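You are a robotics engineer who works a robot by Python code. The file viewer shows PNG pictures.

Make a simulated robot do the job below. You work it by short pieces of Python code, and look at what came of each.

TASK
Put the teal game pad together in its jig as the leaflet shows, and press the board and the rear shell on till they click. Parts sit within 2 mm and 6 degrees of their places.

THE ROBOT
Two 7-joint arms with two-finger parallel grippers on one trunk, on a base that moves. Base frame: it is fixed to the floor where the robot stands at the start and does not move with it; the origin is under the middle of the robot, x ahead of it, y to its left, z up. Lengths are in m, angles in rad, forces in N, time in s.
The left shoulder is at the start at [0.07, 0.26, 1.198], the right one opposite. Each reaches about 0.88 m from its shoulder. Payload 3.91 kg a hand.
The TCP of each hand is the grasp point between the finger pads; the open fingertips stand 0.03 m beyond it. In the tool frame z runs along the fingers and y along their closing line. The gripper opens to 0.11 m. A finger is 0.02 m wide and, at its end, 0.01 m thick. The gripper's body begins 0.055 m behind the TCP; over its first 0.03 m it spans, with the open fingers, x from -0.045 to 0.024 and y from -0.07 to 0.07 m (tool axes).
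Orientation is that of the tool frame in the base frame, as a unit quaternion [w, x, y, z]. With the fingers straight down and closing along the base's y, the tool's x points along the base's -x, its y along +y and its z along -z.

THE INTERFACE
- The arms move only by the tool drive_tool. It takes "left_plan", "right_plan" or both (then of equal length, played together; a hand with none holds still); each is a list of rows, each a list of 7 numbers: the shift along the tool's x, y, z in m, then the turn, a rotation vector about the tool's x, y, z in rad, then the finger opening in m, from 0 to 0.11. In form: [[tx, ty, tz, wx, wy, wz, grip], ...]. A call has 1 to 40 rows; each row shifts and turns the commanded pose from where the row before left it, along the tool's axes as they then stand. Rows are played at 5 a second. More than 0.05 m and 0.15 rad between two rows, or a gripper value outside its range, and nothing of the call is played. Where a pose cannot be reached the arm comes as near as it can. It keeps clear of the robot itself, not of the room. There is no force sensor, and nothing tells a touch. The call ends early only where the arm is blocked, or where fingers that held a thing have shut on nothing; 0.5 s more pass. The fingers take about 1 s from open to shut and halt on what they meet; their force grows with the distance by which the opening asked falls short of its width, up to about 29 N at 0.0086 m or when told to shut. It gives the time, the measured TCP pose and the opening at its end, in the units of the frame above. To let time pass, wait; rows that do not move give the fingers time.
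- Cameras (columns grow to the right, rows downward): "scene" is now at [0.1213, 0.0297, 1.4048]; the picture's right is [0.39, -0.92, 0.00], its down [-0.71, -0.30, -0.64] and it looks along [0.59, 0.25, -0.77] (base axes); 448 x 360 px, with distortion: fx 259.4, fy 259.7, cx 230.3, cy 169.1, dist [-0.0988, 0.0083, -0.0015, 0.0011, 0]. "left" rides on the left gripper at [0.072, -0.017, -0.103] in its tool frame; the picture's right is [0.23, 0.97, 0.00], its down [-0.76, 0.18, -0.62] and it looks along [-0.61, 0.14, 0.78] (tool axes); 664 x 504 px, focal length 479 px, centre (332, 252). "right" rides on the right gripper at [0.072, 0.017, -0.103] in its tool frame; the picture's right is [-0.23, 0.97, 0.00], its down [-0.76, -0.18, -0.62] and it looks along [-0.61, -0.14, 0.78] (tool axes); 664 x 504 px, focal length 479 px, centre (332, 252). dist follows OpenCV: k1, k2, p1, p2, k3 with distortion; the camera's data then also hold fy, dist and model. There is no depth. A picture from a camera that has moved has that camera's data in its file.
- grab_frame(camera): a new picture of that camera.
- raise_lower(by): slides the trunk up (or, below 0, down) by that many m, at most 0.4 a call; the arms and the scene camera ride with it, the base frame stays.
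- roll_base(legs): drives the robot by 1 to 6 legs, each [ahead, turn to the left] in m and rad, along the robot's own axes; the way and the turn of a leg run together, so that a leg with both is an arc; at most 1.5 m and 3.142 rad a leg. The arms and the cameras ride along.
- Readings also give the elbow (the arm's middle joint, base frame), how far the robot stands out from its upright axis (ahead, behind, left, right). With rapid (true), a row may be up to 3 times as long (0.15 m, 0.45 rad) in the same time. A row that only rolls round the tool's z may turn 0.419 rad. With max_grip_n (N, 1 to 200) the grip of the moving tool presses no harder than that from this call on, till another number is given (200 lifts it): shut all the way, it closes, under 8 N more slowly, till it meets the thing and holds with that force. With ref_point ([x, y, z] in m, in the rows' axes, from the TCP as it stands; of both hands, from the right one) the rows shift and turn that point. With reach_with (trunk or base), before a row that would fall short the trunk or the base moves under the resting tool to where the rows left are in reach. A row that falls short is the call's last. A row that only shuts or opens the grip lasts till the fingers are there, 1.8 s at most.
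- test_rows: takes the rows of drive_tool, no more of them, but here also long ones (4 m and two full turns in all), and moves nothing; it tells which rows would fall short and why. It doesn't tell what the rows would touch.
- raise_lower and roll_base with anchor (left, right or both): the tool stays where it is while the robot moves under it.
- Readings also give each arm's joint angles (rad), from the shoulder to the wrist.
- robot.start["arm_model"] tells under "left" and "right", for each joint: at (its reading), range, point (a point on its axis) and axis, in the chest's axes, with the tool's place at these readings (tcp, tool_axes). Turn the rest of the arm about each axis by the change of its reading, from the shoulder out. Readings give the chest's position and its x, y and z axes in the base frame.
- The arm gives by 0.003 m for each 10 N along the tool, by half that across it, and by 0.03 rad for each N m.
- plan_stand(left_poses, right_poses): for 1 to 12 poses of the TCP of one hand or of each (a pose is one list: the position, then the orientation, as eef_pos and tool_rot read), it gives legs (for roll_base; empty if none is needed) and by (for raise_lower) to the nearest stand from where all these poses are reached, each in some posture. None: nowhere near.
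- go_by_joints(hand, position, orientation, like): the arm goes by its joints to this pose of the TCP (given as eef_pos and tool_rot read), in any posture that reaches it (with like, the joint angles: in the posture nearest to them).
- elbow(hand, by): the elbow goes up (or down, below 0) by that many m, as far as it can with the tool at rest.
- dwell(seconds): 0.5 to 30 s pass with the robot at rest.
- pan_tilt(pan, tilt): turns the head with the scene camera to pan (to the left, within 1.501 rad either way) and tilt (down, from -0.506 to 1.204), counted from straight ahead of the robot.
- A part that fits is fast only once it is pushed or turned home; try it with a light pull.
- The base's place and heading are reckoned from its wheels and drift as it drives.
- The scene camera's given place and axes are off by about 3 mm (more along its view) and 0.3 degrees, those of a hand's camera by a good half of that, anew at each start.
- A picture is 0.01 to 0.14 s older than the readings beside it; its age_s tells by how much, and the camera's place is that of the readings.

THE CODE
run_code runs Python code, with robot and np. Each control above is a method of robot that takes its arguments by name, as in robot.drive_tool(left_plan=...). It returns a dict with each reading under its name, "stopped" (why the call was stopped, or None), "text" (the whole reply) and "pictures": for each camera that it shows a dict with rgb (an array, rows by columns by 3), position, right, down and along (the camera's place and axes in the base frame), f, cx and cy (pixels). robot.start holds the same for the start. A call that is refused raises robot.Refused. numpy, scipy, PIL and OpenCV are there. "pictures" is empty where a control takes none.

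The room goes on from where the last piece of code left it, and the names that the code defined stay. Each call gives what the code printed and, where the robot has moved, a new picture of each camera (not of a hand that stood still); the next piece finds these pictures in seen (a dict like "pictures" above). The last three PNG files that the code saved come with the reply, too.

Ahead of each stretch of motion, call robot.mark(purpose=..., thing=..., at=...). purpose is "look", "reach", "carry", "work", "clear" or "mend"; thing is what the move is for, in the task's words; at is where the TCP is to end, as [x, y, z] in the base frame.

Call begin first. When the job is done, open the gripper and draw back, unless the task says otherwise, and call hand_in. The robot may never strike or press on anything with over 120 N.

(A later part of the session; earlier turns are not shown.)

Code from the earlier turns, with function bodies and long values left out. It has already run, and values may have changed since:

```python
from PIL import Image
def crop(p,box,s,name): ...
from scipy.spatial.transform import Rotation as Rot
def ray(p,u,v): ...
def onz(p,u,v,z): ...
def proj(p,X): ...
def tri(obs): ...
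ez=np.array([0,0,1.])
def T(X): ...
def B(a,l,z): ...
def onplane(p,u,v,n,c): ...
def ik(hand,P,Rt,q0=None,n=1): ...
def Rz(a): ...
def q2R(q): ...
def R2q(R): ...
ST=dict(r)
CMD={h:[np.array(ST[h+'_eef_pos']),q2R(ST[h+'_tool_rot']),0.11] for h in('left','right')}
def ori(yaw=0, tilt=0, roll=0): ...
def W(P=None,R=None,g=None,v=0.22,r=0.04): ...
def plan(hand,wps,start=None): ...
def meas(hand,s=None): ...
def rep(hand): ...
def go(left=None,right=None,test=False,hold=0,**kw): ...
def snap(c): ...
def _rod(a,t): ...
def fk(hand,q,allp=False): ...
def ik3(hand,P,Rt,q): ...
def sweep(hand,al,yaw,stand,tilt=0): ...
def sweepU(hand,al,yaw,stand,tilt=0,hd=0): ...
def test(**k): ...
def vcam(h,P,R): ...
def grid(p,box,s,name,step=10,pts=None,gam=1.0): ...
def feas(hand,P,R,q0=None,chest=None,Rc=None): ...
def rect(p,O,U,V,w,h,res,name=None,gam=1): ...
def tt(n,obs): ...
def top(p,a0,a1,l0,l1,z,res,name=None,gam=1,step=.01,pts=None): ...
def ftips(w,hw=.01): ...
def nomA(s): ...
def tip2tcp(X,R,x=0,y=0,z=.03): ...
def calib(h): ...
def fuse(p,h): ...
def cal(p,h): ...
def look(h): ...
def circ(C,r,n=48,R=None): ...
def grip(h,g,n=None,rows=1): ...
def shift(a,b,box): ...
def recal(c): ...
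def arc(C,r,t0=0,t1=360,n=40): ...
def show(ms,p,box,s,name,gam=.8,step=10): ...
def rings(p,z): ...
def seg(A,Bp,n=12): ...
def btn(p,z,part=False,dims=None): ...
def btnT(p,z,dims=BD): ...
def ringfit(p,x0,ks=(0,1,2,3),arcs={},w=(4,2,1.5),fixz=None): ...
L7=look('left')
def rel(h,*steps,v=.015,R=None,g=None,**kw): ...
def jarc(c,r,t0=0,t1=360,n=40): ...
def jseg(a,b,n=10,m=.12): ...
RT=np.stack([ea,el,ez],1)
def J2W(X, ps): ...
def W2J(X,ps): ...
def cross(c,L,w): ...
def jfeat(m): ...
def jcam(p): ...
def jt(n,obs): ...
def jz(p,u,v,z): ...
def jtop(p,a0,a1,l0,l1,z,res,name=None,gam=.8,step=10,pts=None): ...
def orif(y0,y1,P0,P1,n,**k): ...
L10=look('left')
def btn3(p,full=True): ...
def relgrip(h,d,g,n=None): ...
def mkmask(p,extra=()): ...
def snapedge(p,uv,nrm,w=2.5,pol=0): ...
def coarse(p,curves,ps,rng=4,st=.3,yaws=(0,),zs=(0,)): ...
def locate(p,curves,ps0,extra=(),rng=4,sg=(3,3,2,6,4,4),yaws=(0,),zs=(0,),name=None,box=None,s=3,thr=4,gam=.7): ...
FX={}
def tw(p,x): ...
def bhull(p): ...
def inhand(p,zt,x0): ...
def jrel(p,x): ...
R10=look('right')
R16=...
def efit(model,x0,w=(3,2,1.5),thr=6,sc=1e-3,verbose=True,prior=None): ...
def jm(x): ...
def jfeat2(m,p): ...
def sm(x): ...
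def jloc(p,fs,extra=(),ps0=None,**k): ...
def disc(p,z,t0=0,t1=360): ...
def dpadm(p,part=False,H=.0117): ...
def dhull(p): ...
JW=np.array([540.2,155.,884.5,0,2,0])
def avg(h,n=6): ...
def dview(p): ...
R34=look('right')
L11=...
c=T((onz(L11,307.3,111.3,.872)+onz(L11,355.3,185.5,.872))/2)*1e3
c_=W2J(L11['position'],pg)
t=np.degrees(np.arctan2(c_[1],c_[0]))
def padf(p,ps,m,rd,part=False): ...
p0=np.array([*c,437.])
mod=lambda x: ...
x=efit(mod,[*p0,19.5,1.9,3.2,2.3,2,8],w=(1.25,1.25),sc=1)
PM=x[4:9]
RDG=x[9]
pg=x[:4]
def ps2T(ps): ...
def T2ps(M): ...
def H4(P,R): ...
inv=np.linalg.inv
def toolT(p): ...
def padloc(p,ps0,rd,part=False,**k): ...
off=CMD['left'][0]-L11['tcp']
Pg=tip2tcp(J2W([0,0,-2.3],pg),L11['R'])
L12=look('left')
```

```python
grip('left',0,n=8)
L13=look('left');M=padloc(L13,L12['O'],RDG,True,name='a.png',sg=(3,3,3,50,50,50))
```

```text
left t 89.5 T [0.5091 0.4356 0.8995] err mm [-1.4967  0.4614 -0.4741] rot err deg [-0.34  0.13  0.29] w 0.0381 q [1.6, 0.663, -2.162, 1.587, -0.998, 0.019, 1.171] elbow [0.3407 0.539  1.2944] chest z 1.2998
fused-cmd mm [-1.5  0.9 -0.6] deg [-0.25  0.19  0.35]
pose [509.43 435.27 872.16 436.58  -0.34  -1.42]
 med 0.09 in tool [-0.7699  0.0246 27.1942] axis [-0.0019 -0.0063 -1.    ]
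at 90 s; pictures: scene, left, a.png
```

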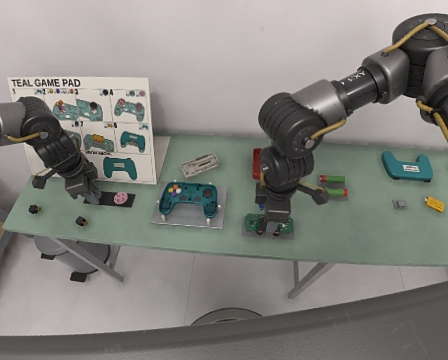

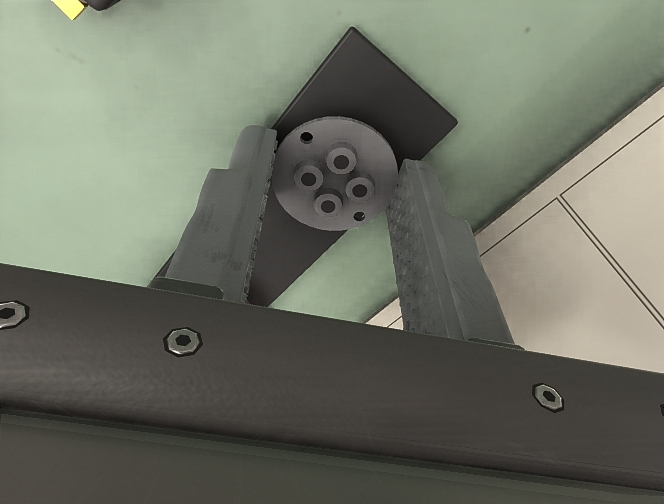

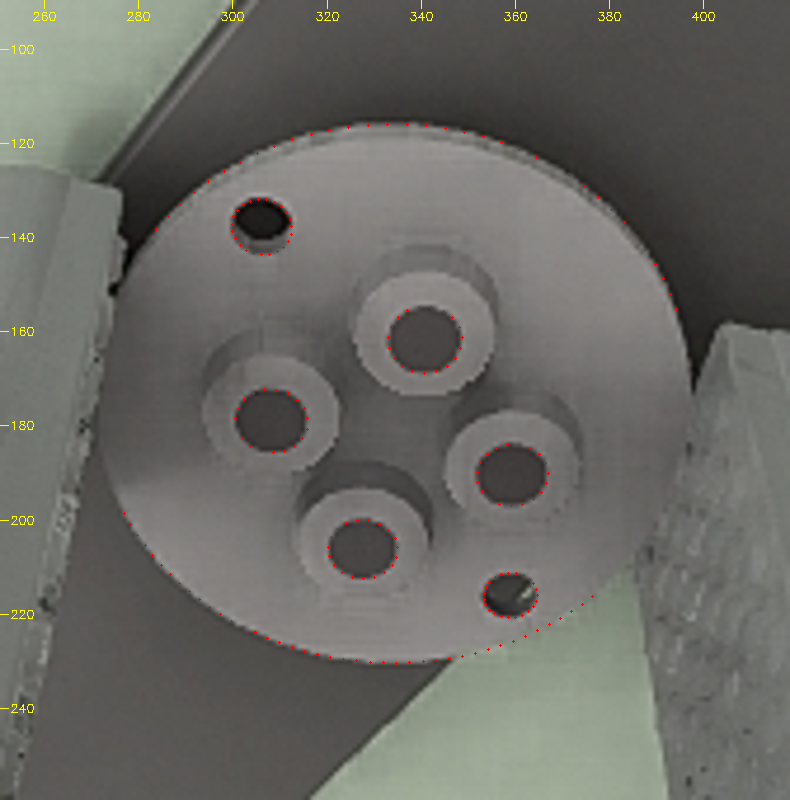

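```python
def target(M,pj,J,yaw=0):
    G=ps2T(J)@H4(np.array(pj)*1e-3,Rz(yaw))@inv(M);return G[:3,3],G[:3,:3]
def cmdfor(h,p,P,R):
    return P+CMD[h][0]-p['tcp'],R@p['R'].T@CMD[h][1]
def objJ(p,M):
    G=inv(ps2T(p['J']))@toolT(p)@M;return G[:3,3]*1e3,np.degrees(Rot.from_matrix(G[:3,:3]).as_rotvec())
def hull(p,M,X):G=toolT(p)@M;return [(np.array(X)*1e-3)@G[:3,:3].T+G[:3,3]]
PH=np.vstack([jarc((0,0,0),19.7),jarc((0,0,-2),19.7)])
P,R=target(M,(0,-46,18),[540.2,155,884.5,0,0,0]);Ph=P+B(.001,-.0008,.0005);Rp=ori(-64.2-25.0,0)
P0=CMD['left'][0]
wp=[W(P0+B(0,-.003,.07),v=.12,r=.04),W(Ph+B(0,.005,.035),Rp,r=.025),W(Ph,v=.06)]
o=go(left=wp,test=True)
if 'every row' in o['text']:
    robot.mark(purpose="carry",thing="grey rubber pad",at=list(Ph-ez*.007))
    go(left=wp);L14=look('left')
    M=padloc(L14,T2ps(toolT(L14)@M),RDG,True,sg=(3,3,3,50,50,50))
    jloc(L14,'TtSsFfNn',hull(L14,M,PH),name='a.png',box=(200,0,480,260),s=4,gam=.6)
    print(objJ(L14,M))
```

```text
14 rows: every row is in reach
left t 92.8 T [0.5416 0.1097 0.9292] err mm [ 0.2986  0.6282 -0.9923] rot err deg [-0.07  0.09  0.17] w 0.0381 q [1.597, -0.033, -2.03, 1.504, -1.112, 0.056, 1.358] elbow [0.4527 0.3034 1.2994] chest z 1.3009
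fused-cmd mm [ 0.4  0.7 -1.3] deg [-0.07  0.06  0.17]
pose [541.74 108.96 901.79  -3.19   0.95  -5.27]
 med 0.08 in tool [-0.7406  0.0187 27.1401] axis [-0.002  -0.0063 -1.    ]
pose [539.87 155.54 884.42  -0.76   2.28  -1.23]
 med 0.15 132
(array([  1.9258, -46.5343,  17.4731]), array([-0.0761, -0.2316, -0.1388]))
at 93 s; pictures: scene, left, a.png
```

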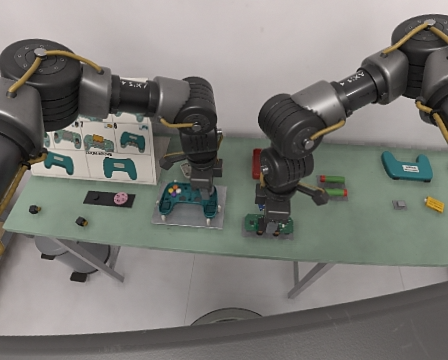

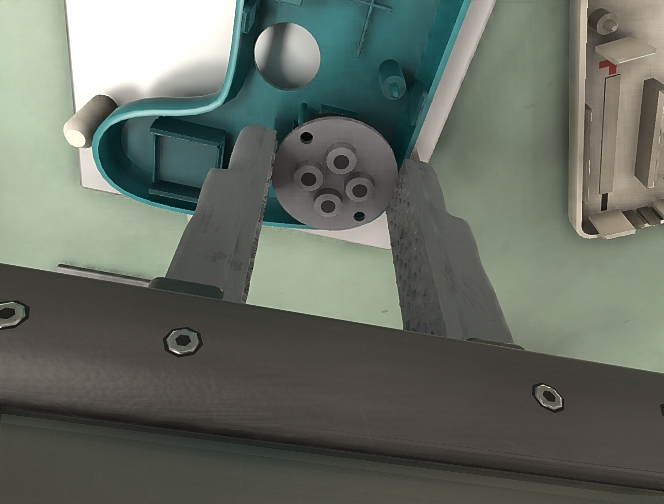

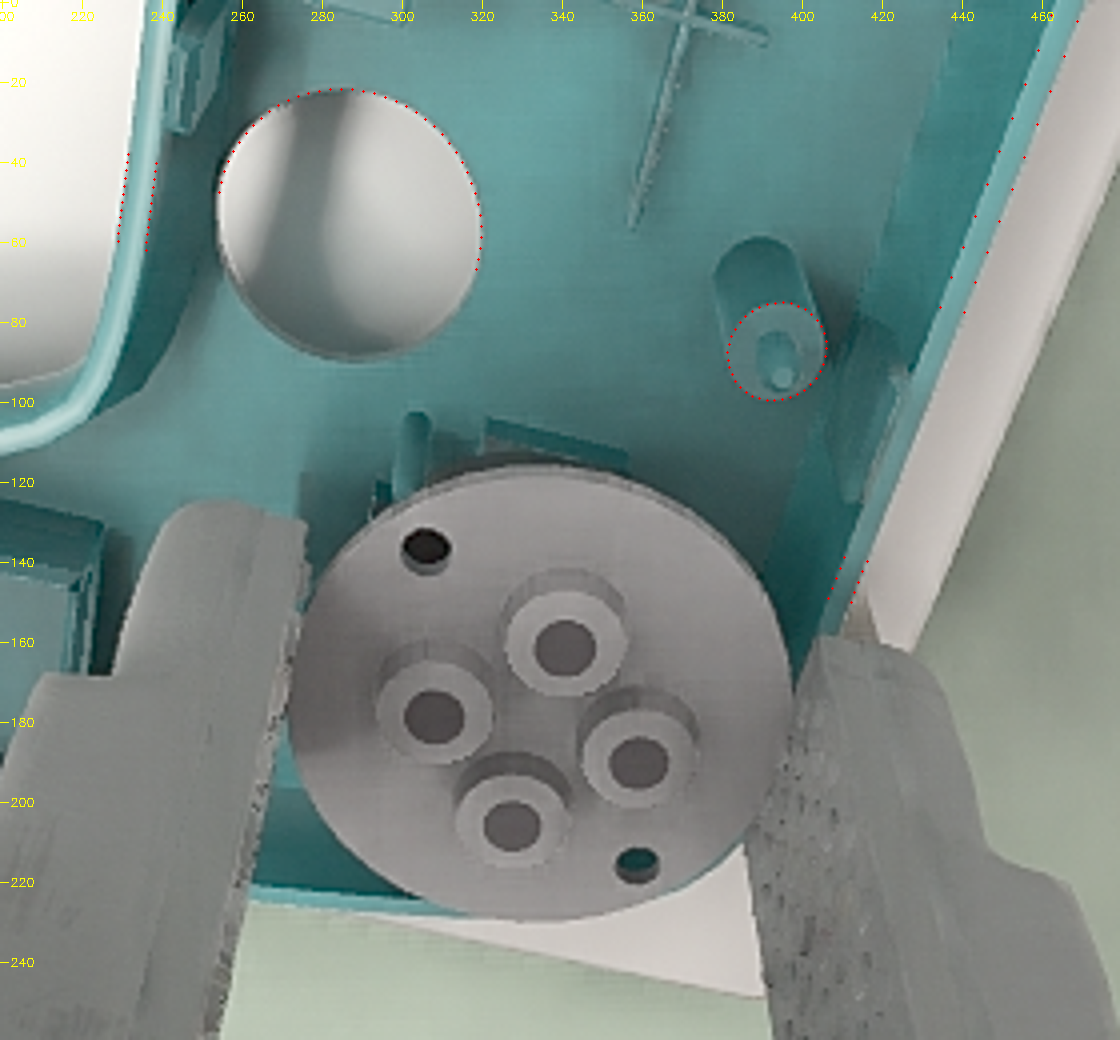

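```python
e,_=objJ(L14,M)
rel('left',(-e[0],-46-e[1],-2.5),(0,0,11-e[2]+2.5),v=.01)
L15=look('left')
M=padloc(L15,T2ps(toolT(L15)@M),RDG,True,sg=(3,3,3,50,50,50))
jloc(L15,'TtSsFfNn',hull(L15,M,PH));print(objJ(L15,M))
grid(L15,(260,100,410,240),6.5,'a.png',gam=.55,pts=[proj(L15,J2W([(11.31,-57.31,9.1),(-11.31,-34.69,9.1)],L15['J']))]);
```

```text
left t 94.0 T [0.5395 0.1094 0.9242] err mm [ 0.0809 -0.1195  0.4807] rot err deg [-0.07  0.09  0.17] w 0.0381 q [1.587, -0.033, -2.033, 1.504, -1.107, 0.045, 1.358] elbow [0.4541 0.3054 1.2952] chest z 1.3009
fused-cmd mm [ 0.4 -0.3  0.2] deg [-0.1   0.04  0.13]
pose [539.87 108.46 896.69  -3.21  -2.02  -6.9 ]
 med 0.07 in tool [-0.7959  0.0328 27.2227] axis [ 0.0003 -0.0075 -1.    ]
pose [539.81 154.47 884.38  -1.1    2.25  -1.02]
 med 0.17 129
(array([  0.127 , -45.9819,  12.4163]), array([-0.2449, -0.3366, -0.1207]))
at 94 s; pictures: scene, left, a.png
```

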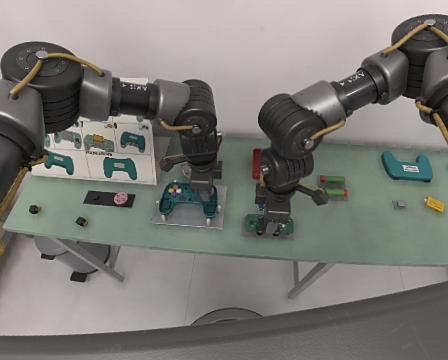

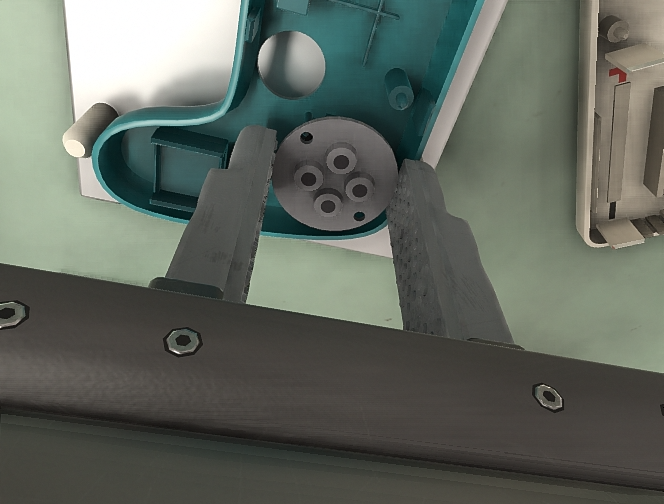

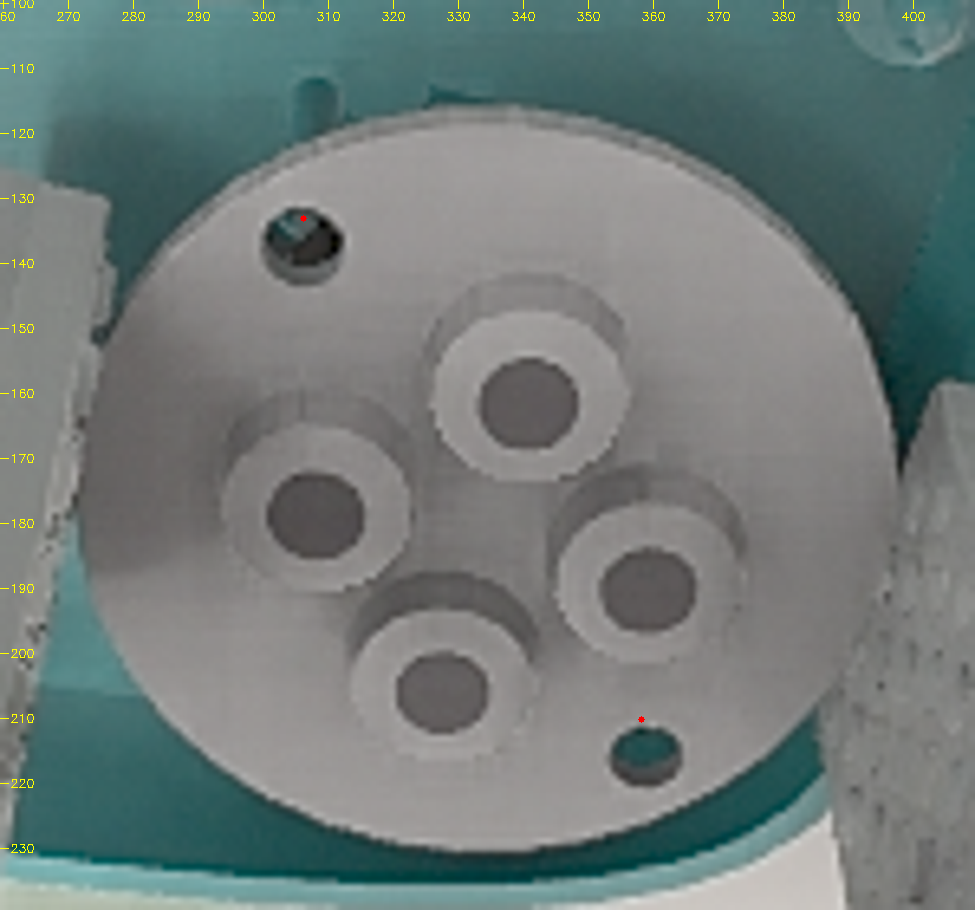

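```python
rel('left',(-.15,0,-1.6),v=.006)
L16=look('left')
M=padloc(L16,T2ps(toolT(L16)@M),RDG,True,sg=(3,3,3,50,50,50))
jloc(L16,'TtSsFfNn',hull(L16,M,PH));print(objJ(L16,M))
grid(L16,(260,100,410,240),5.5,'a.png',gam=.55,pts=[proj(L16,J2W([(11.31,-57.31,9.1),(-11.31,-34.69,9.1)],L16['J']))]);
```

```text
left t 94.8 T [0.5391 0.1109 0.9212] err mm [-0.1768  1.3515 -0.9193] rot err deg [-0.09 -0.07  0.17] w 0.0381 q [1.583, -0.035, -2.035, 1.504, -1.107, 0.042, 1.358] elbow [0.456  0.3042 1.2902] chest z 1.3009
fused-cmd mm [-0.2  0.  -0.8] deg [-0.07 -0.05  0.15]
pose [539.15 108.74 894.04  -2.99  -1.97  -8.41]
 med 0.07 in tool [-0.8162  0.0397 27.2603] axis [ 0.001  -0.0075 -1.    ]
pose [539.7  154.95 883.39  -6.75   2.55   2.86]
 med 0.23 126
(array([ -0.2699, -46.1874,  10.7708]), array([-0.257 , -0.6462,  0.2156]))
at 95 s; pictures: scene, a.png
```

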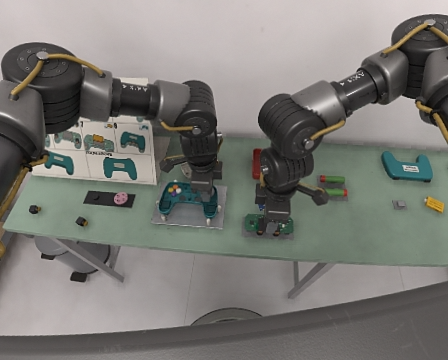

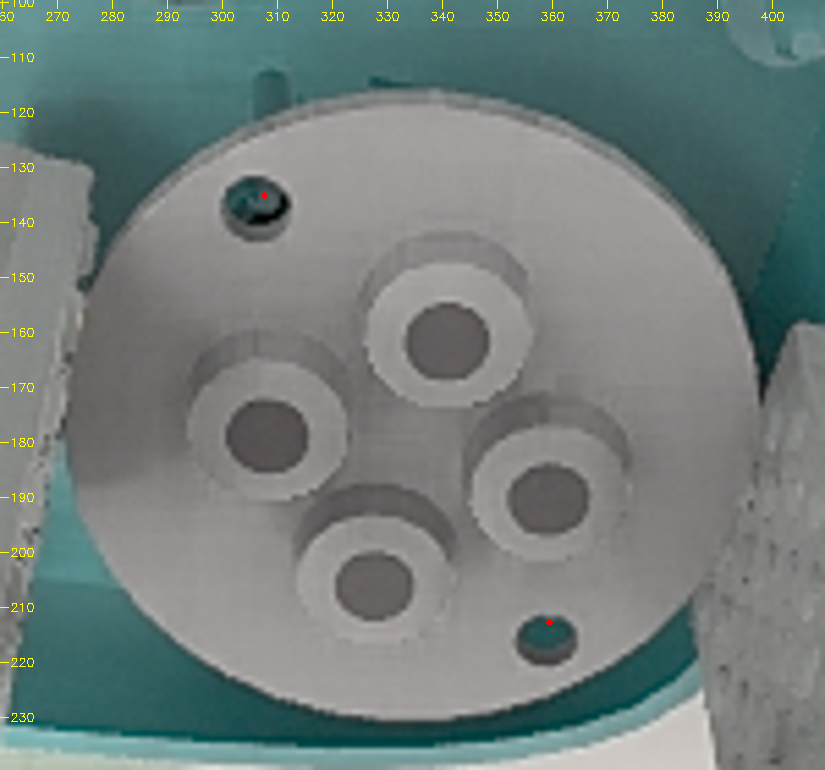

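```python
robot.mark(purpose="clear",thing="grey rubber pad",at=list(CMD['left'][0]+ez*.035))
grip('left',.045)
L17=look('left')
jloc(L17,'TtSsFfNn',[J2W(PH+[0,-46,5.7],L16['J'])])
ps=T2ps(ps2T(L17['J'])@H4([0,-.046,.0057],np.eye(3)))
M=padloc(L17,ps,RDG,True,sg=(3,3,3,50,50,50),name='a.png');print(objJ(L17,M))
c=T((onz(L10,221.3,95.3,.872)+onz(L10,155.7,115.5,.872))/2)*1e3
padloc(L10,[*c,-440],11.);pk=L10['O'];padloc(L10,[509.5,436.7,872,440],RDG)
```

```text
left t 95.4 T [0.5392 0.1109 0.9229] err mm [-0.0807  1.3237  0.7807] rot err deg [-0.09 -0.07  0.08] w 0.0454 q [1.583, -0.031, -2.035, 1.506, -1.107, 0.04, 1.358] elbow [0.456  0.3042 1.2902] chest z 1.3009
fused-cmd mm [0.  1.1 0.4] deg [-0.07 -0.03  0.14]
pose [539.89 155.38 885.04  -3.58   2.42   2.79]
 med 0.28 116
pose [540.47 108.55 888.86  -3.58  46.56  43.46]
 med 0.09 in tool [-2.0943  1.1564 33.6496] axis [-0.0486  0.0431 -0.9979]
(array([  0.7309, -46.8214,   3.9348]), array([2.5252, 2.3347, 0.0008]))
pose [ 509.91  356.33  870.96 -436.34   -0.1     0.  ]
 med 0.09 in tool [-21.7499 -60.9172 102.5684] axis [-0.0006 -0.0018 -1.    ]
pose [509.92 436.65 871.19 434.95   0.83   0.17]
 med 0.1 in tool [ -7.7564  18.1672 102.1859] axis [-0.001  -0.0026 -1.    ]
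at 95 s; pictures: scene, left, a.png
```

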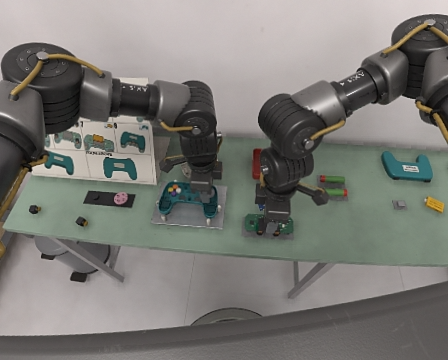

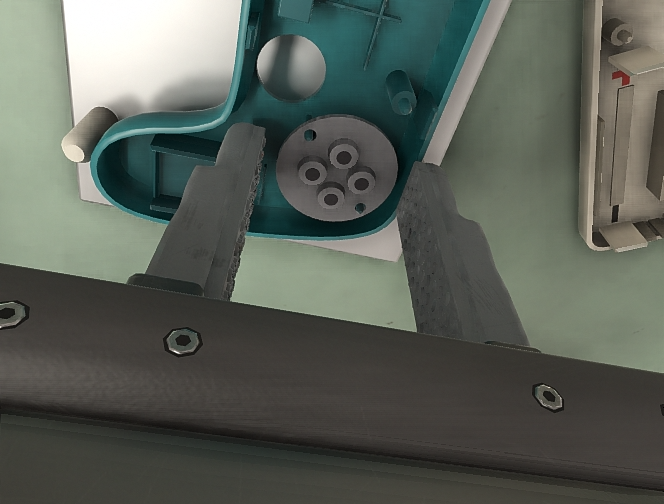

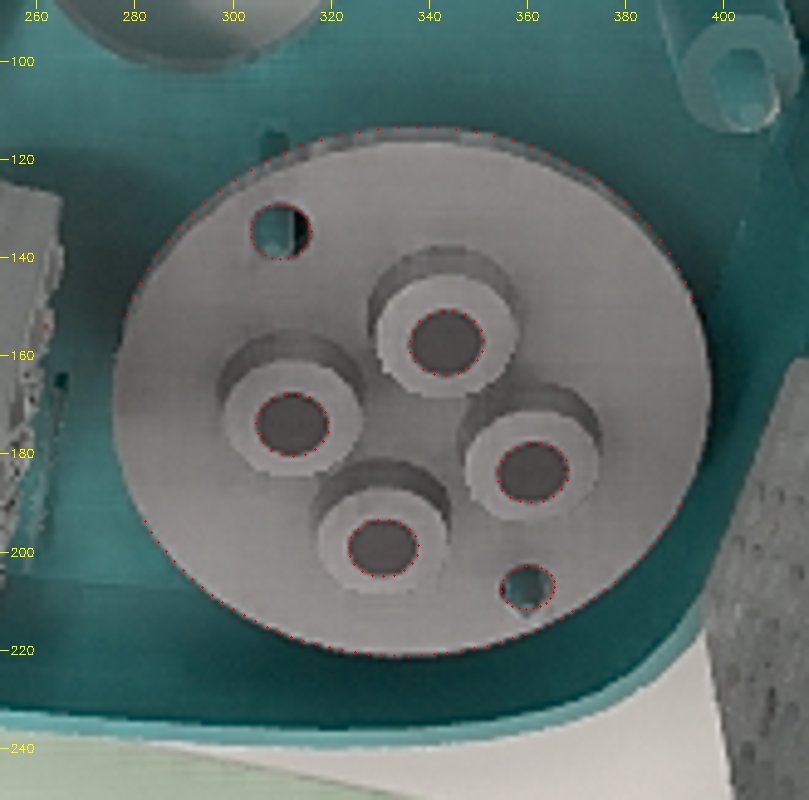

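```python
M=padloc(L17,ps,RDG,True,sg=(3,3,3,50,1,1),zs=(-1,0,1));print(objJ(L17,M))
M=padloc(L17,L17['O'],RDG,True,sg=(3,3,3,50,50,50),rng=0);print(objJ(L17,M))
Xk=J2W([0,0,0],pk)+B(-.0007,-.001,.0005);Rg=ori(-90-25,0)
Ph=tip2tcp(Xk+ez*.013,Rg)+B(.0012,-.0005,.0008)
P0=CMD['left'][0]
wp=[W(P0+ez*.045,v=.1,r=.03),W(Ph+B(0,-.005,.04),Rg,.05,r=.025),W(Ph,v=.07)]
o=go(left=wp,test=True)
```

```text
pose [540.8  107.45 887.     9.84   3.07   3.56]
 med 0.31 in tool [-3.1877  1.4669 35.502 ] axis [-0.0044  0.004  -1.    ]
(array([  1.0694, -47.9152,   2.0876]), array([0.0361, 0.045 , 0.7687]))
pose [540.47 108.54 888.84  -3.49  46.58  43.28]
 med 0.09 in tool [-2.1     1.1575 33.6624] axis [-0.0486  0.0429 -0.9979]
(array([  0.7322, -46.8271,   3.9221]), array([2.5261, 2.3243, 0.0059]))
12 rows: every row is in reach
at 95 s; pictures: scene
```

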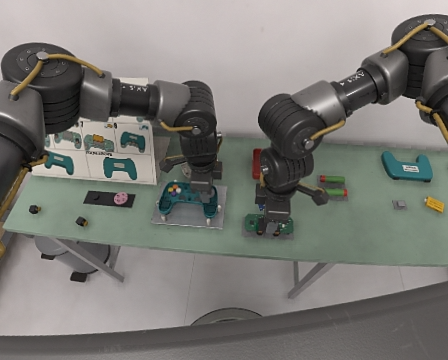

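```python
L17=avg('left')
ex=[J2W(PH+[0,-46,5.7],L16['J'])]
for dz in(-2,-1,0,1):
    jloc(L17,'tFfNnz',ex,ps0=JW+[0,0,dz,0,0,0],zs=(0,),sg=(3,3,3,10,10,10));print(objJ(L17,M),jrel(L17,[0,0,.03]))
jloc(L17,'tFfNns',ex,ps0=JW+[0,0,-1,0,0,0],zs=(0,),sg=(3,3,3,10,10,10),name='a.png',box=(200,0,480,260),s=4,gam=.6);print(objJ(L17,M),jrel(L17,[0,0,.03]))
Image.fromarray(np.hstack([grid(L17,(295,120,325,150),20,None,5,gam=.5),grid(L17,(345,192,375,222),20,None,5,gam=.5)])).save('b.png')
for b in((60,100,115,160),(575,0,660,240),(255,30,330,105),(380,65,425,120),(90,110,200,200)):print(b,shift(L15,L16,b),shift(L15,L17,b))
```

```text
fused-cmd mm [0.  1.1 0.4] deg [-0.07 -0.03  0.14]
pose [539.85 155.48 885.09  -9.41  17.83  29.79]
 med 0.19 106
(array([  0.9351, -46.8553,   4.6147]), array([1.638 , 0.7839, 0.3565])) [ -0.3864 -44.7171   8.1986]
pose [539.85 155.48 885.2   -9.82  23.15  33.86]
 med 0.19 122
(array([  0.9355, -46.8353,   4.7498]), array([1.3335, 0.5509, 0.3788])) [ -0.4014 -44.6787   8.317 ]
pose [539.85 155.49 885.22  -9.61  22.28  32.95]
 med 0.2 123
(array([  0.9341, -46.847 ,   4.6948]), array([1.3831, 0.6025, 0.3668])) [ -0.3992 -44.6932   8.2649]
pose [539.85 155.49 885.22  -9.54  22.5   32.95]
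 med 0.2 123
(array([  0.9314, -46.8465,   4.6994]), array([1.371 , 0.6029, 0.3624])) [ -0.4017 -44.6918   8.2691]
pose [539.82 155.45 885.26  -8.16  20.42  34.69]
 med 0.2 127
(array([  0.8839, -46.8165,   4.5677]), array([1.4917, 0.5011, 0.2885])) [ -0.4526 -44.6676   8.1397]
(60, 100, 115, 160) (array([-0.5114,  1.5887], dtype=float32), 0.991) (array([-0.6552,  4.7765], dtype=float32), 0.981)
(575, 0, 660, 240) (array([3.9215, 0.9526], dtype=float32), 0.974) (array([3.1165, 3.1572], dtype=float32), 0.971)
(255, 30, 330, 105) (array([0.74 , 0.662], dtype=float32), 0.976) (array([0.0139, 3.383 ], dtype=float32), 0.947)
(380, 65, 425, 120) (array([2.9512, 1.4586], dtype=float32), 0.926) (array([2.7986, 4.1884], dtype=float32), 0.884)
(90, 110, 200, 200) (array([-1.1466,  3.2546], dtype=float32), 0.98) (array([-1.0179,  7.1454], dtype=float32), 0.966)
at 95 s; pictures: a.png, b.png
```

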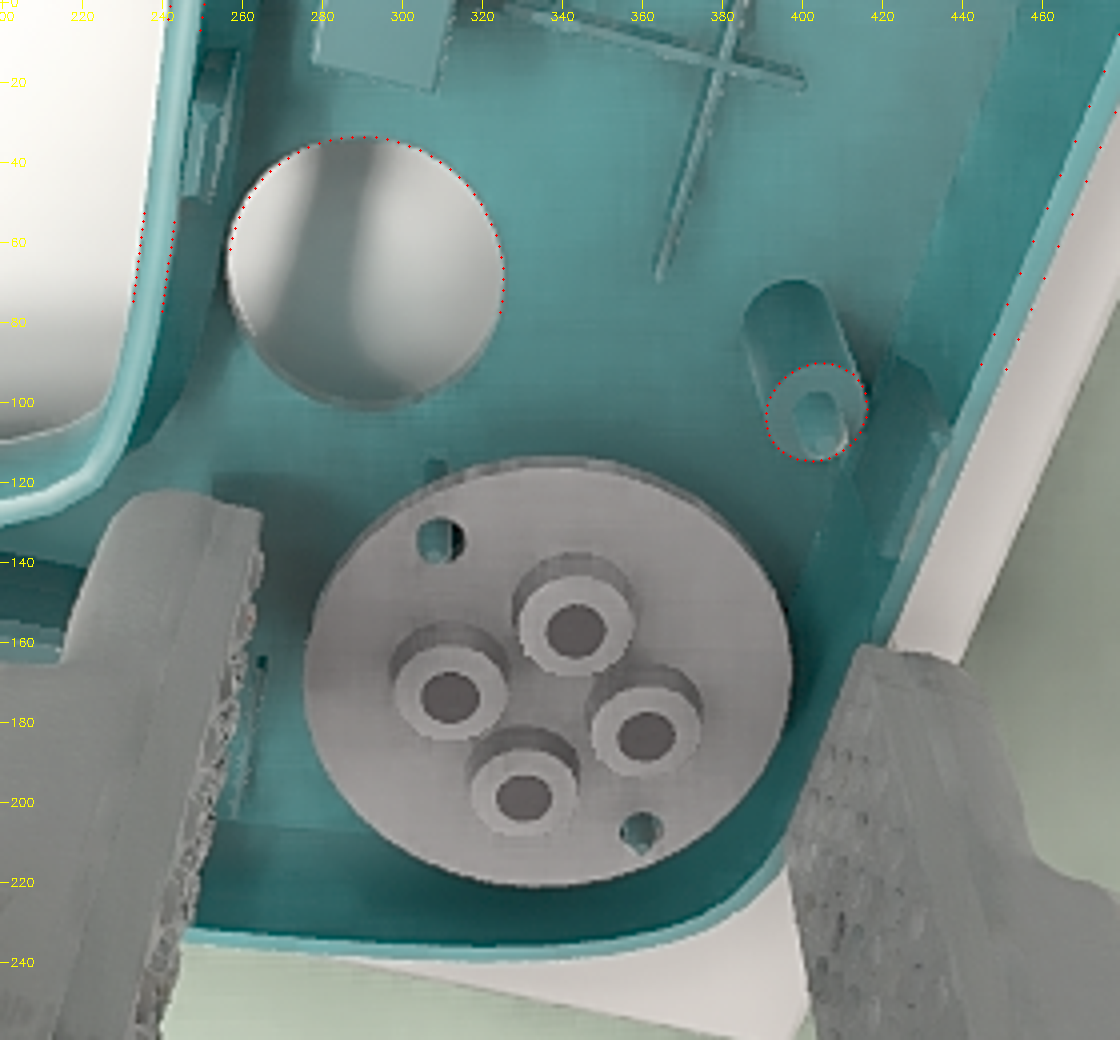

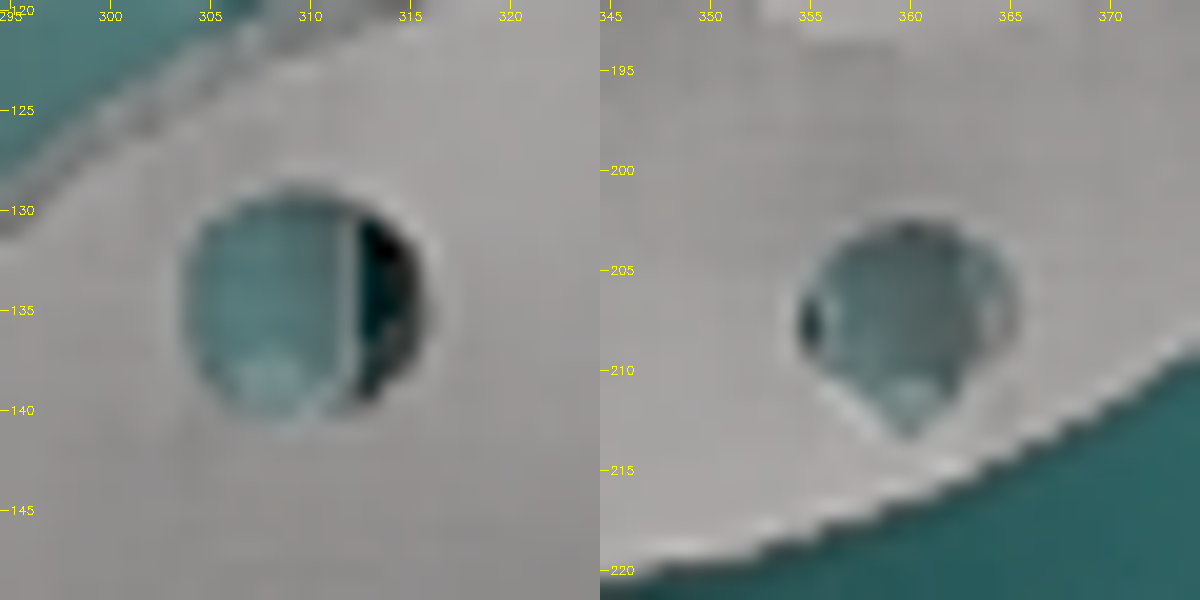

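```python
rel('left',(0,0,3),v=.01,hold=0) if False else None
P0=CMD['left'][0]
go(left=[W(P0+ez*.003,v=.01,r=0),W(P0+ez*.02,v=.06,r=.01),W(P0+B(0,.02,.04),v=.08)])
L18=look('left')
ex=[J2W(PH+[0,-46,5.7],JW)]
jloc(L18,'TtSsFfNn',ex,sg=(3,3,3,10,10,10),name='a.png',gam=.6)
ps=T2ps(ps2T(L18['J'])@H4([0,-.046,.0057],np.eye(3)))
M=padloc(L18,ps,RDG,False,sg=(3,3,3,50,50,50));print(objJ(L18,M))
```

```text
left t 97.0 T [0.541  0.1304 0.9612] err mm [ 1.7225  0.8923 -0.9193] rot err deg [-0.09 -0.07  0.17] w 0.0454 q [1.655, 0.033, -1.99, 1.593, -1.15, 0.075, 1.37] elbow [0.4494 0.3269 1.3207] chest z 1.3009
fused-cmd mm [ 1.1  0.4 -1.3] deg [-0.13 -0.07  0.12]
pose [540.79 155.69 884.31  -0.21   1.83  -4.33]
 med 0.11 202
pose [541.35 108.8  889.47  -4.74  -1.55  -3.29]
 med 0.07 in tool [-20.9829   0.584   71.3723] axis [-0.0007 -0.002  -1.    ]
(array([  0.599 , -46.8805,   5.2411]), array([-0.194 ,  0.0595, -0.2588]))
at 97 s; pictures: scene, left, a.png
```

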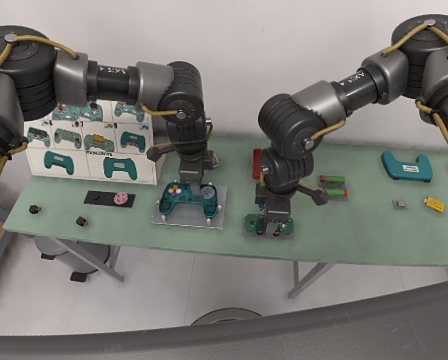

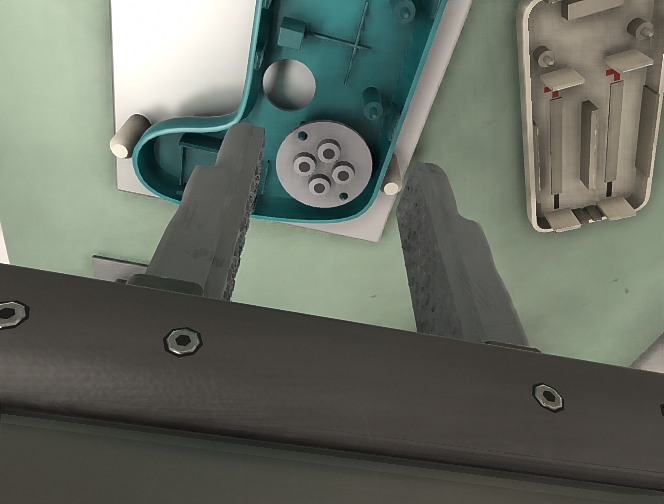

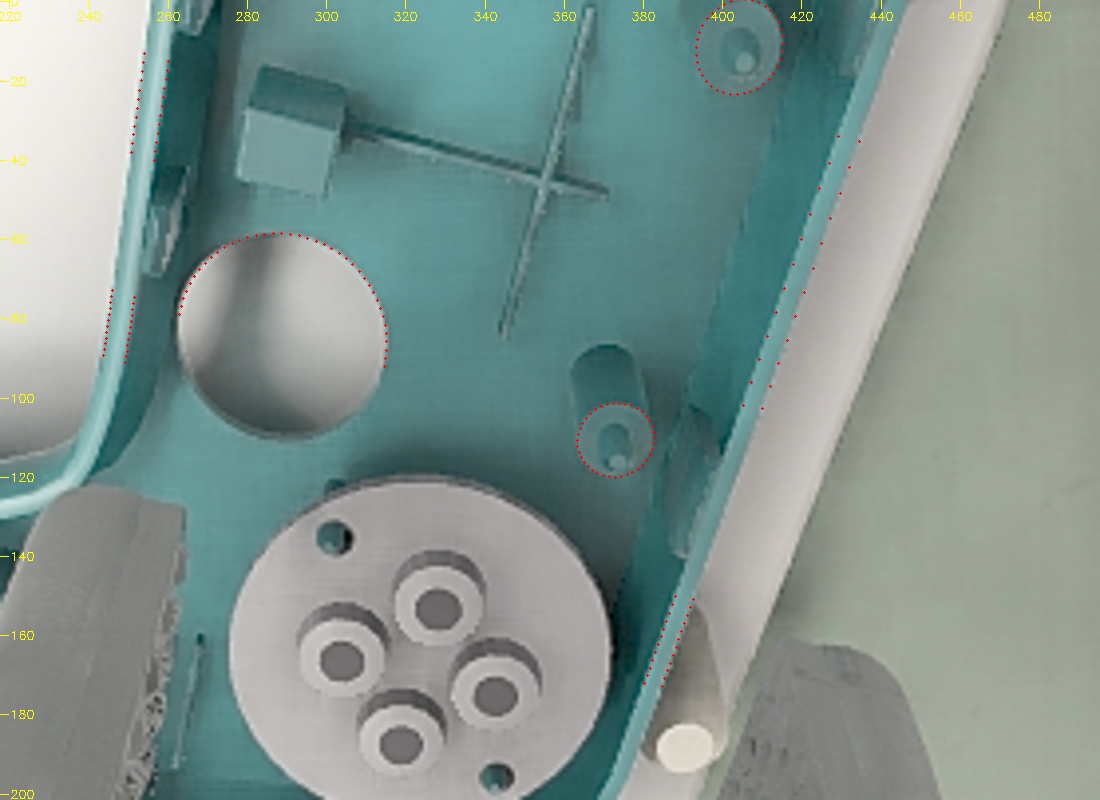

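```python
robot.mark(purpose="reach",thing="pink rubber pad",at=list(Xk+ez*.028))
go(left=[W(Ph+B(0,-.005,.04),Rg,.05,r=.025),W(Ph,v=.07)])
L19=look('left');padloc(L19,pk,11.,rng=4,zs=(-1,0,1));pk=L19['O']
off=CMD['left'][0]-L19['tcp']
Pg=tip2tcp(J2W([0,0,-1.7],pk),L19['R'])
assert efit.med<.2 and np.linalg.norm((Pg-L19['tcp'])[:2])<.004
go(left=[W(Pg+off+ez*.007,None,.047,v=.04,r=.004),W(Pg+off,v=.025)])
L20=look('left');M=padloc(L20,pk,11.,name='a.png')
```

```text
left t 99.3 T [0.5097 0.3541 0.9153] err mm [-0.6697 -0.7215  0.0359] rot err deg [0.21 0.09 0.12] w 0.05 q [1.642, 0.524, -2.169, 1.714, -1.009, -0.012, 0.529] elbow [0.3754 0.5004 1.3039] chest z 1.3006
fused-cmd mm [-0.6 -0.8  0.2] deg [0.2  0.21 0.09]
pose [ 509.01  354.11  872.04 -435.77    1.11   -0.86]
 med 0.08 in tool [-0.3502 -0.5918 43.4627] axis [ 0.0003 -0.0054 -1.    ]
left t 100.6 T [0.51   0.3548 0.9004] err mm [ 0.3536 -0.0562  0.296 ] rot err deg [0.21 0.09 0.12] w 0.0472 q [1.611, 0.517, -2.175, 1.693, -0.991, -0.031, 0.517] elbow [0.3777 0.4978 1.2957] chest z 1.3006
fused-cmd mm [ 0.2  0.2 -0.6] deg [0.17 0.17 0.11]
pose [ 510.25  355.58  871.34 -435.85    1.26   -2.11]
 med 0.08 in tool [ 0.6015  0.2529 28.172 ] axis [-0.0002 -0.0056 -1.    ]
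at 101 s; pictures: scene, left, a.png
```

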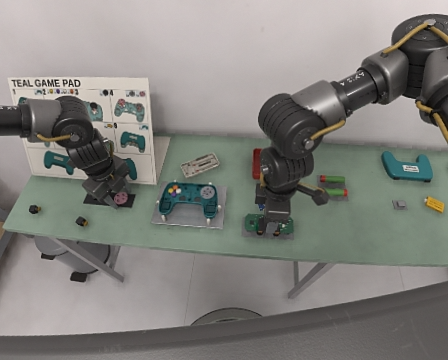

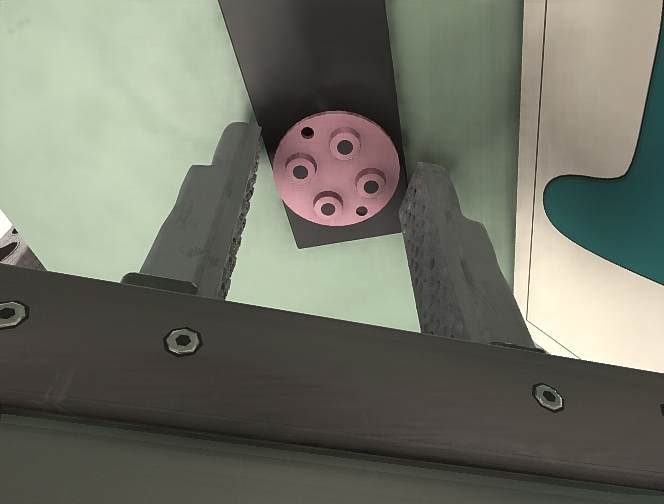

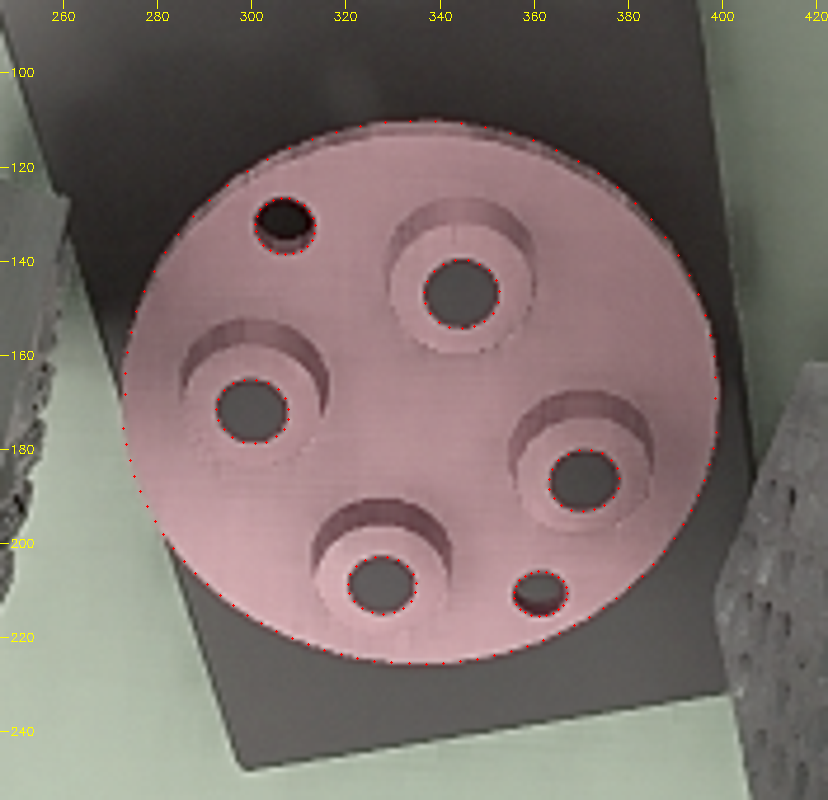

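```python
grip('left',0)
L21=look('left');M=padloc(L21,L20['O'],11.,True,sg=(3,3,3,50,50,50))
assert .036<ST['left_gripper_width']<.040 and efit.med<.2
P,R=target(M,(0,46,17.5),[540.2,155.3,884.5,0,0,0]);Ph=P+B(-.0003,-.0005,.0005);Rp=ori(-115+24.9,0)
P0=CMD['left'][0]
wp=[W(P0+B(0,-.003,.065),v=.12,r=.04),W(Ph+B(0,.005,.032),Rp,r=.025),W(Ph,v=.06)]
o=go(left=wp,test=True)
assert 'every row' in o['text']
robot.mark(purpose="carry",thing="pink rubber pad",at=list(Ph-ez*.006))
go(left=wp);L22=look('left')
M=padloc(L22,T2ps(toolT(L22)@M),11.,True,sg=(3,3,3,50,50,50))
from scipy.interpolate import CubicSpline
OC=np.array([(23,0),(23,25),(23,44),(22.8,51),(21.5,57),(18,63),(10,68.8),(0,72),(-20,74.8),(-40,76.3),(-55,76),(-66,73),(-73,66),(-74,59),(-70,51),(-62,45.5),(-50,42),(-41,38.5),(-35.5,34),(-33.3,27),(-33,18),(-33,0)],float)
def outline(OC,offs=0,z=8,n=300):
    s=np.r_[0,np.cumsum(np.linalg.norm(np.diff(OC,axis=0),axis=1))];cs=CubicSpline(s,OC,bc_type=((1,[0,1]),(1,[0,-1])));t=np.linspace(0,s[-1],n)
    P=cs(t);d=cs(t,1);d/=np.linalg.norm(d,axis=1)[:,None];P=P+offs*np.stack([d[:,1],-d[:,0]],1)
    P=np.c_[P,np.full(n,z)];return P,P*[1,-1,1]
op=np.vstack(outline(OC,n=120))[:,:2]
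i1=jtop(R16,-90,35,0,95,8,.15,None,pts=op);i2=jtop(L18,-90,35,-95,0,8,.15,None,pts=op)
Image.fromarray(np.hstack([i1,i2])).save('a.png')
```

```text
left t 101.8 T [0.5103 0.355  0.9   ] err mm [ 0.629   0.1765 -0.104 ] rot err deg [ 0.14 -0.31  0.12] w 0.0381 q [1.609, 0.52, -2.175, 1.698, -0.986, -0.042, 0.517] elbow [0.3754 0.5009 1.2959] chest z 1.3006
fused-cmd mm [-0.  -0.1 -1. ] deg [ 0.15 -0.28  0.12]
pose [ 509.89  355.03  871.31 -436.26    4.93  -10.96]
 med 0.08 in tool [ 0.2336  0.0145 27.76  ] axis [-0.0026 -0.0063 -1.    ]
10 rows: every row is in reach
left t 104.2 T [0.539  0.2002 0.9298] err mm [-1.0868 -0.3913 -0.4601] rot err deg [ 0.16 -0.02 -0.08] w 0.0381 q [1.597, 0.187, -2.023, 1.613, -1.126, 0.005, 1.215] elbow [0.4345 0.3849 1.2997] chest z 1.3013
fused-cmd mm [-0.9 -0.3 -1. ] deg [ 0.18 -0.01 -0.05]
pose [539.17 200.64 901.52  -4.6    5.01  -6.6 ]
 med 0.07 in tool [ 0.2244  0.0124 27.7671] axis [-0.0019 -0.0064 -1.    ]
at 104 s; pictures: scene, left, a.png
```

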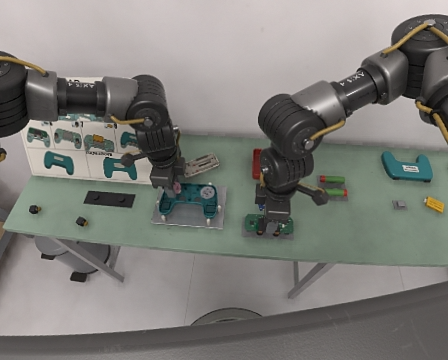

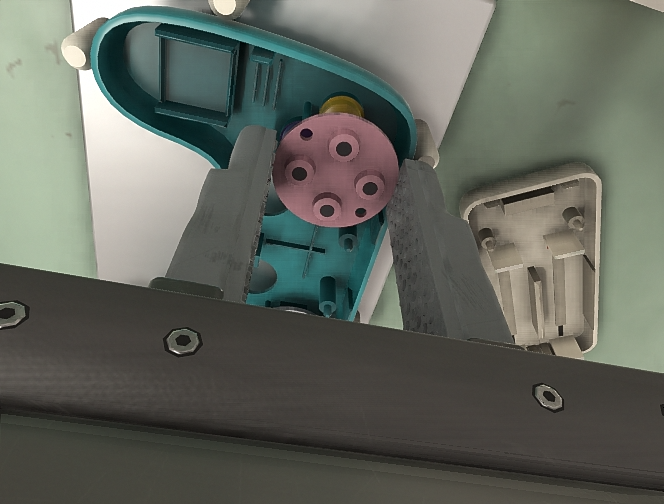

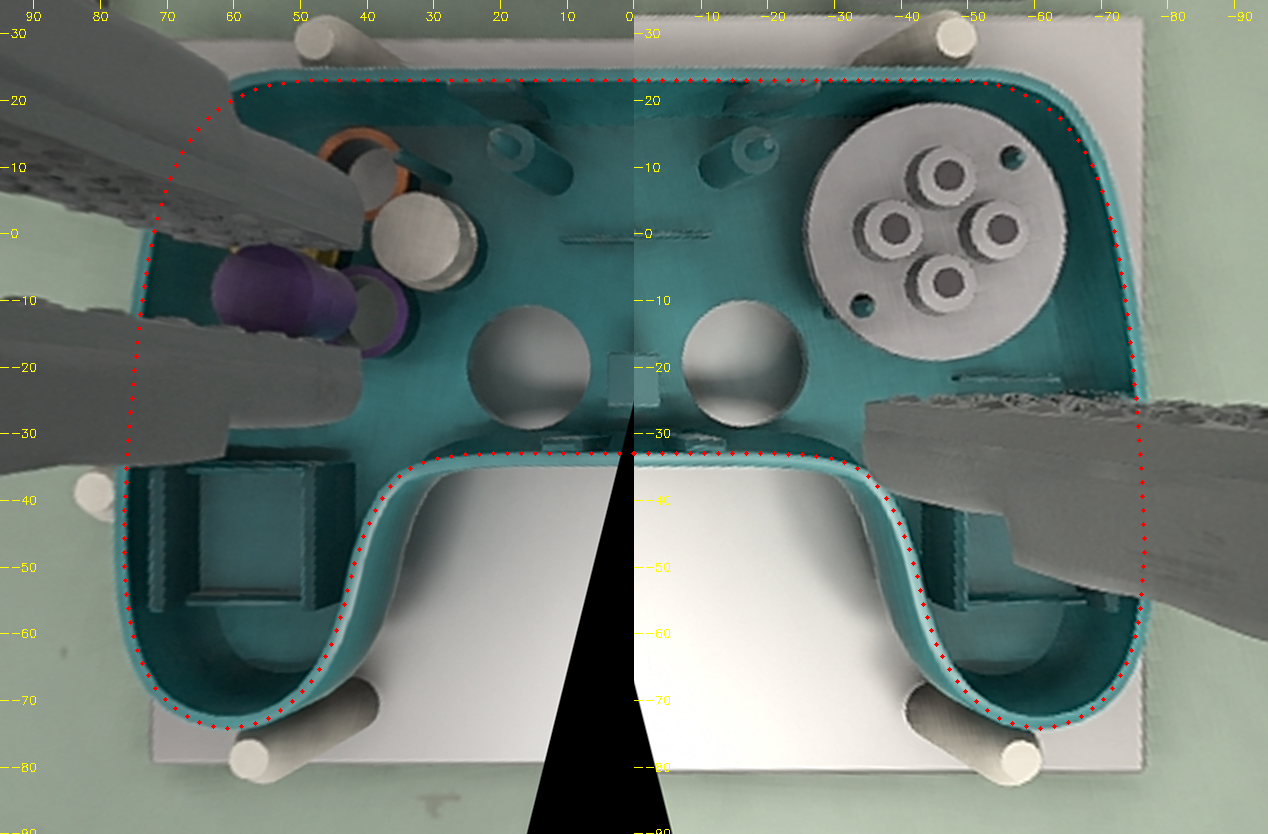

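```python
OC0=np.array([(22.95,0),(22.95,25),(22.95,44),(22.8,51),(21.7,57),(18,63),(10,68.3),(0,71.6),(-20,74.7),(-40,76.),(-55,75.3),(-62,73.7),(-67,71),(-71.2,66),(-72.4,60),(-69,52),(-62,46.6),(-50,43),(-41,39.7),(-35.3,34.3),(-33.2,27),(-32.95,18),(-32.95,0)],float)
tg=np.gradient(OC0,axis=0);tg/=np.linalg.norm(tg,axis=1)[:,None];NN=np.stack([tg[:,1],-tg[:,0]],1)
OV=[]
for p in(R16,L18,L14,L7,R10,R34):
    q=dict(p);q['mask']=mkmask(p,[np.vstack([circ(tw(p,[0,0,.027]),.02 if p is L14 else .008),circ(tw(p,[.002,0,.038]),.007)])]);OV.append(q)
x=efit(lambda x:[(q,J2W(c,q['J'])) for c in outline(OC0+NN*x[:,None],n=150) for q in OV],np.zeros(len(OC0)),w=(2,1.5),sc=1,thr=5,prior=lambda y:y*.5)
OC=OC0+NN*x[:,None]
FX['I']=list(outline(OC,n=160))
jloc(L22,'TtI',hull(L22,M,PH),name='a.png',box=(70,0,470,330),s=3.3,gam=.6,sg=(3,3,3,6,4,4))
print(objJ(L22,M))
```

```text
fit [-0.03 -0.04 -0.02  0.1   0.66  1.17  0.78  0.3   0.04  0.07  0.29  0.53  0.73  0.24  0.05  0.33  0.32  0.44  0.22  0.    0.28 -0.01 -0.03] n 823 med 0.13
pose [538.75 155.03 883.85   0.16   2.44  -0.67]
 med 0.12 180
(array([ 0.444 , 45.6579, 17.5653]), array([ 0.1473, -0.3402, -0.2726]))
at 104 s; pictures: a.png
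```

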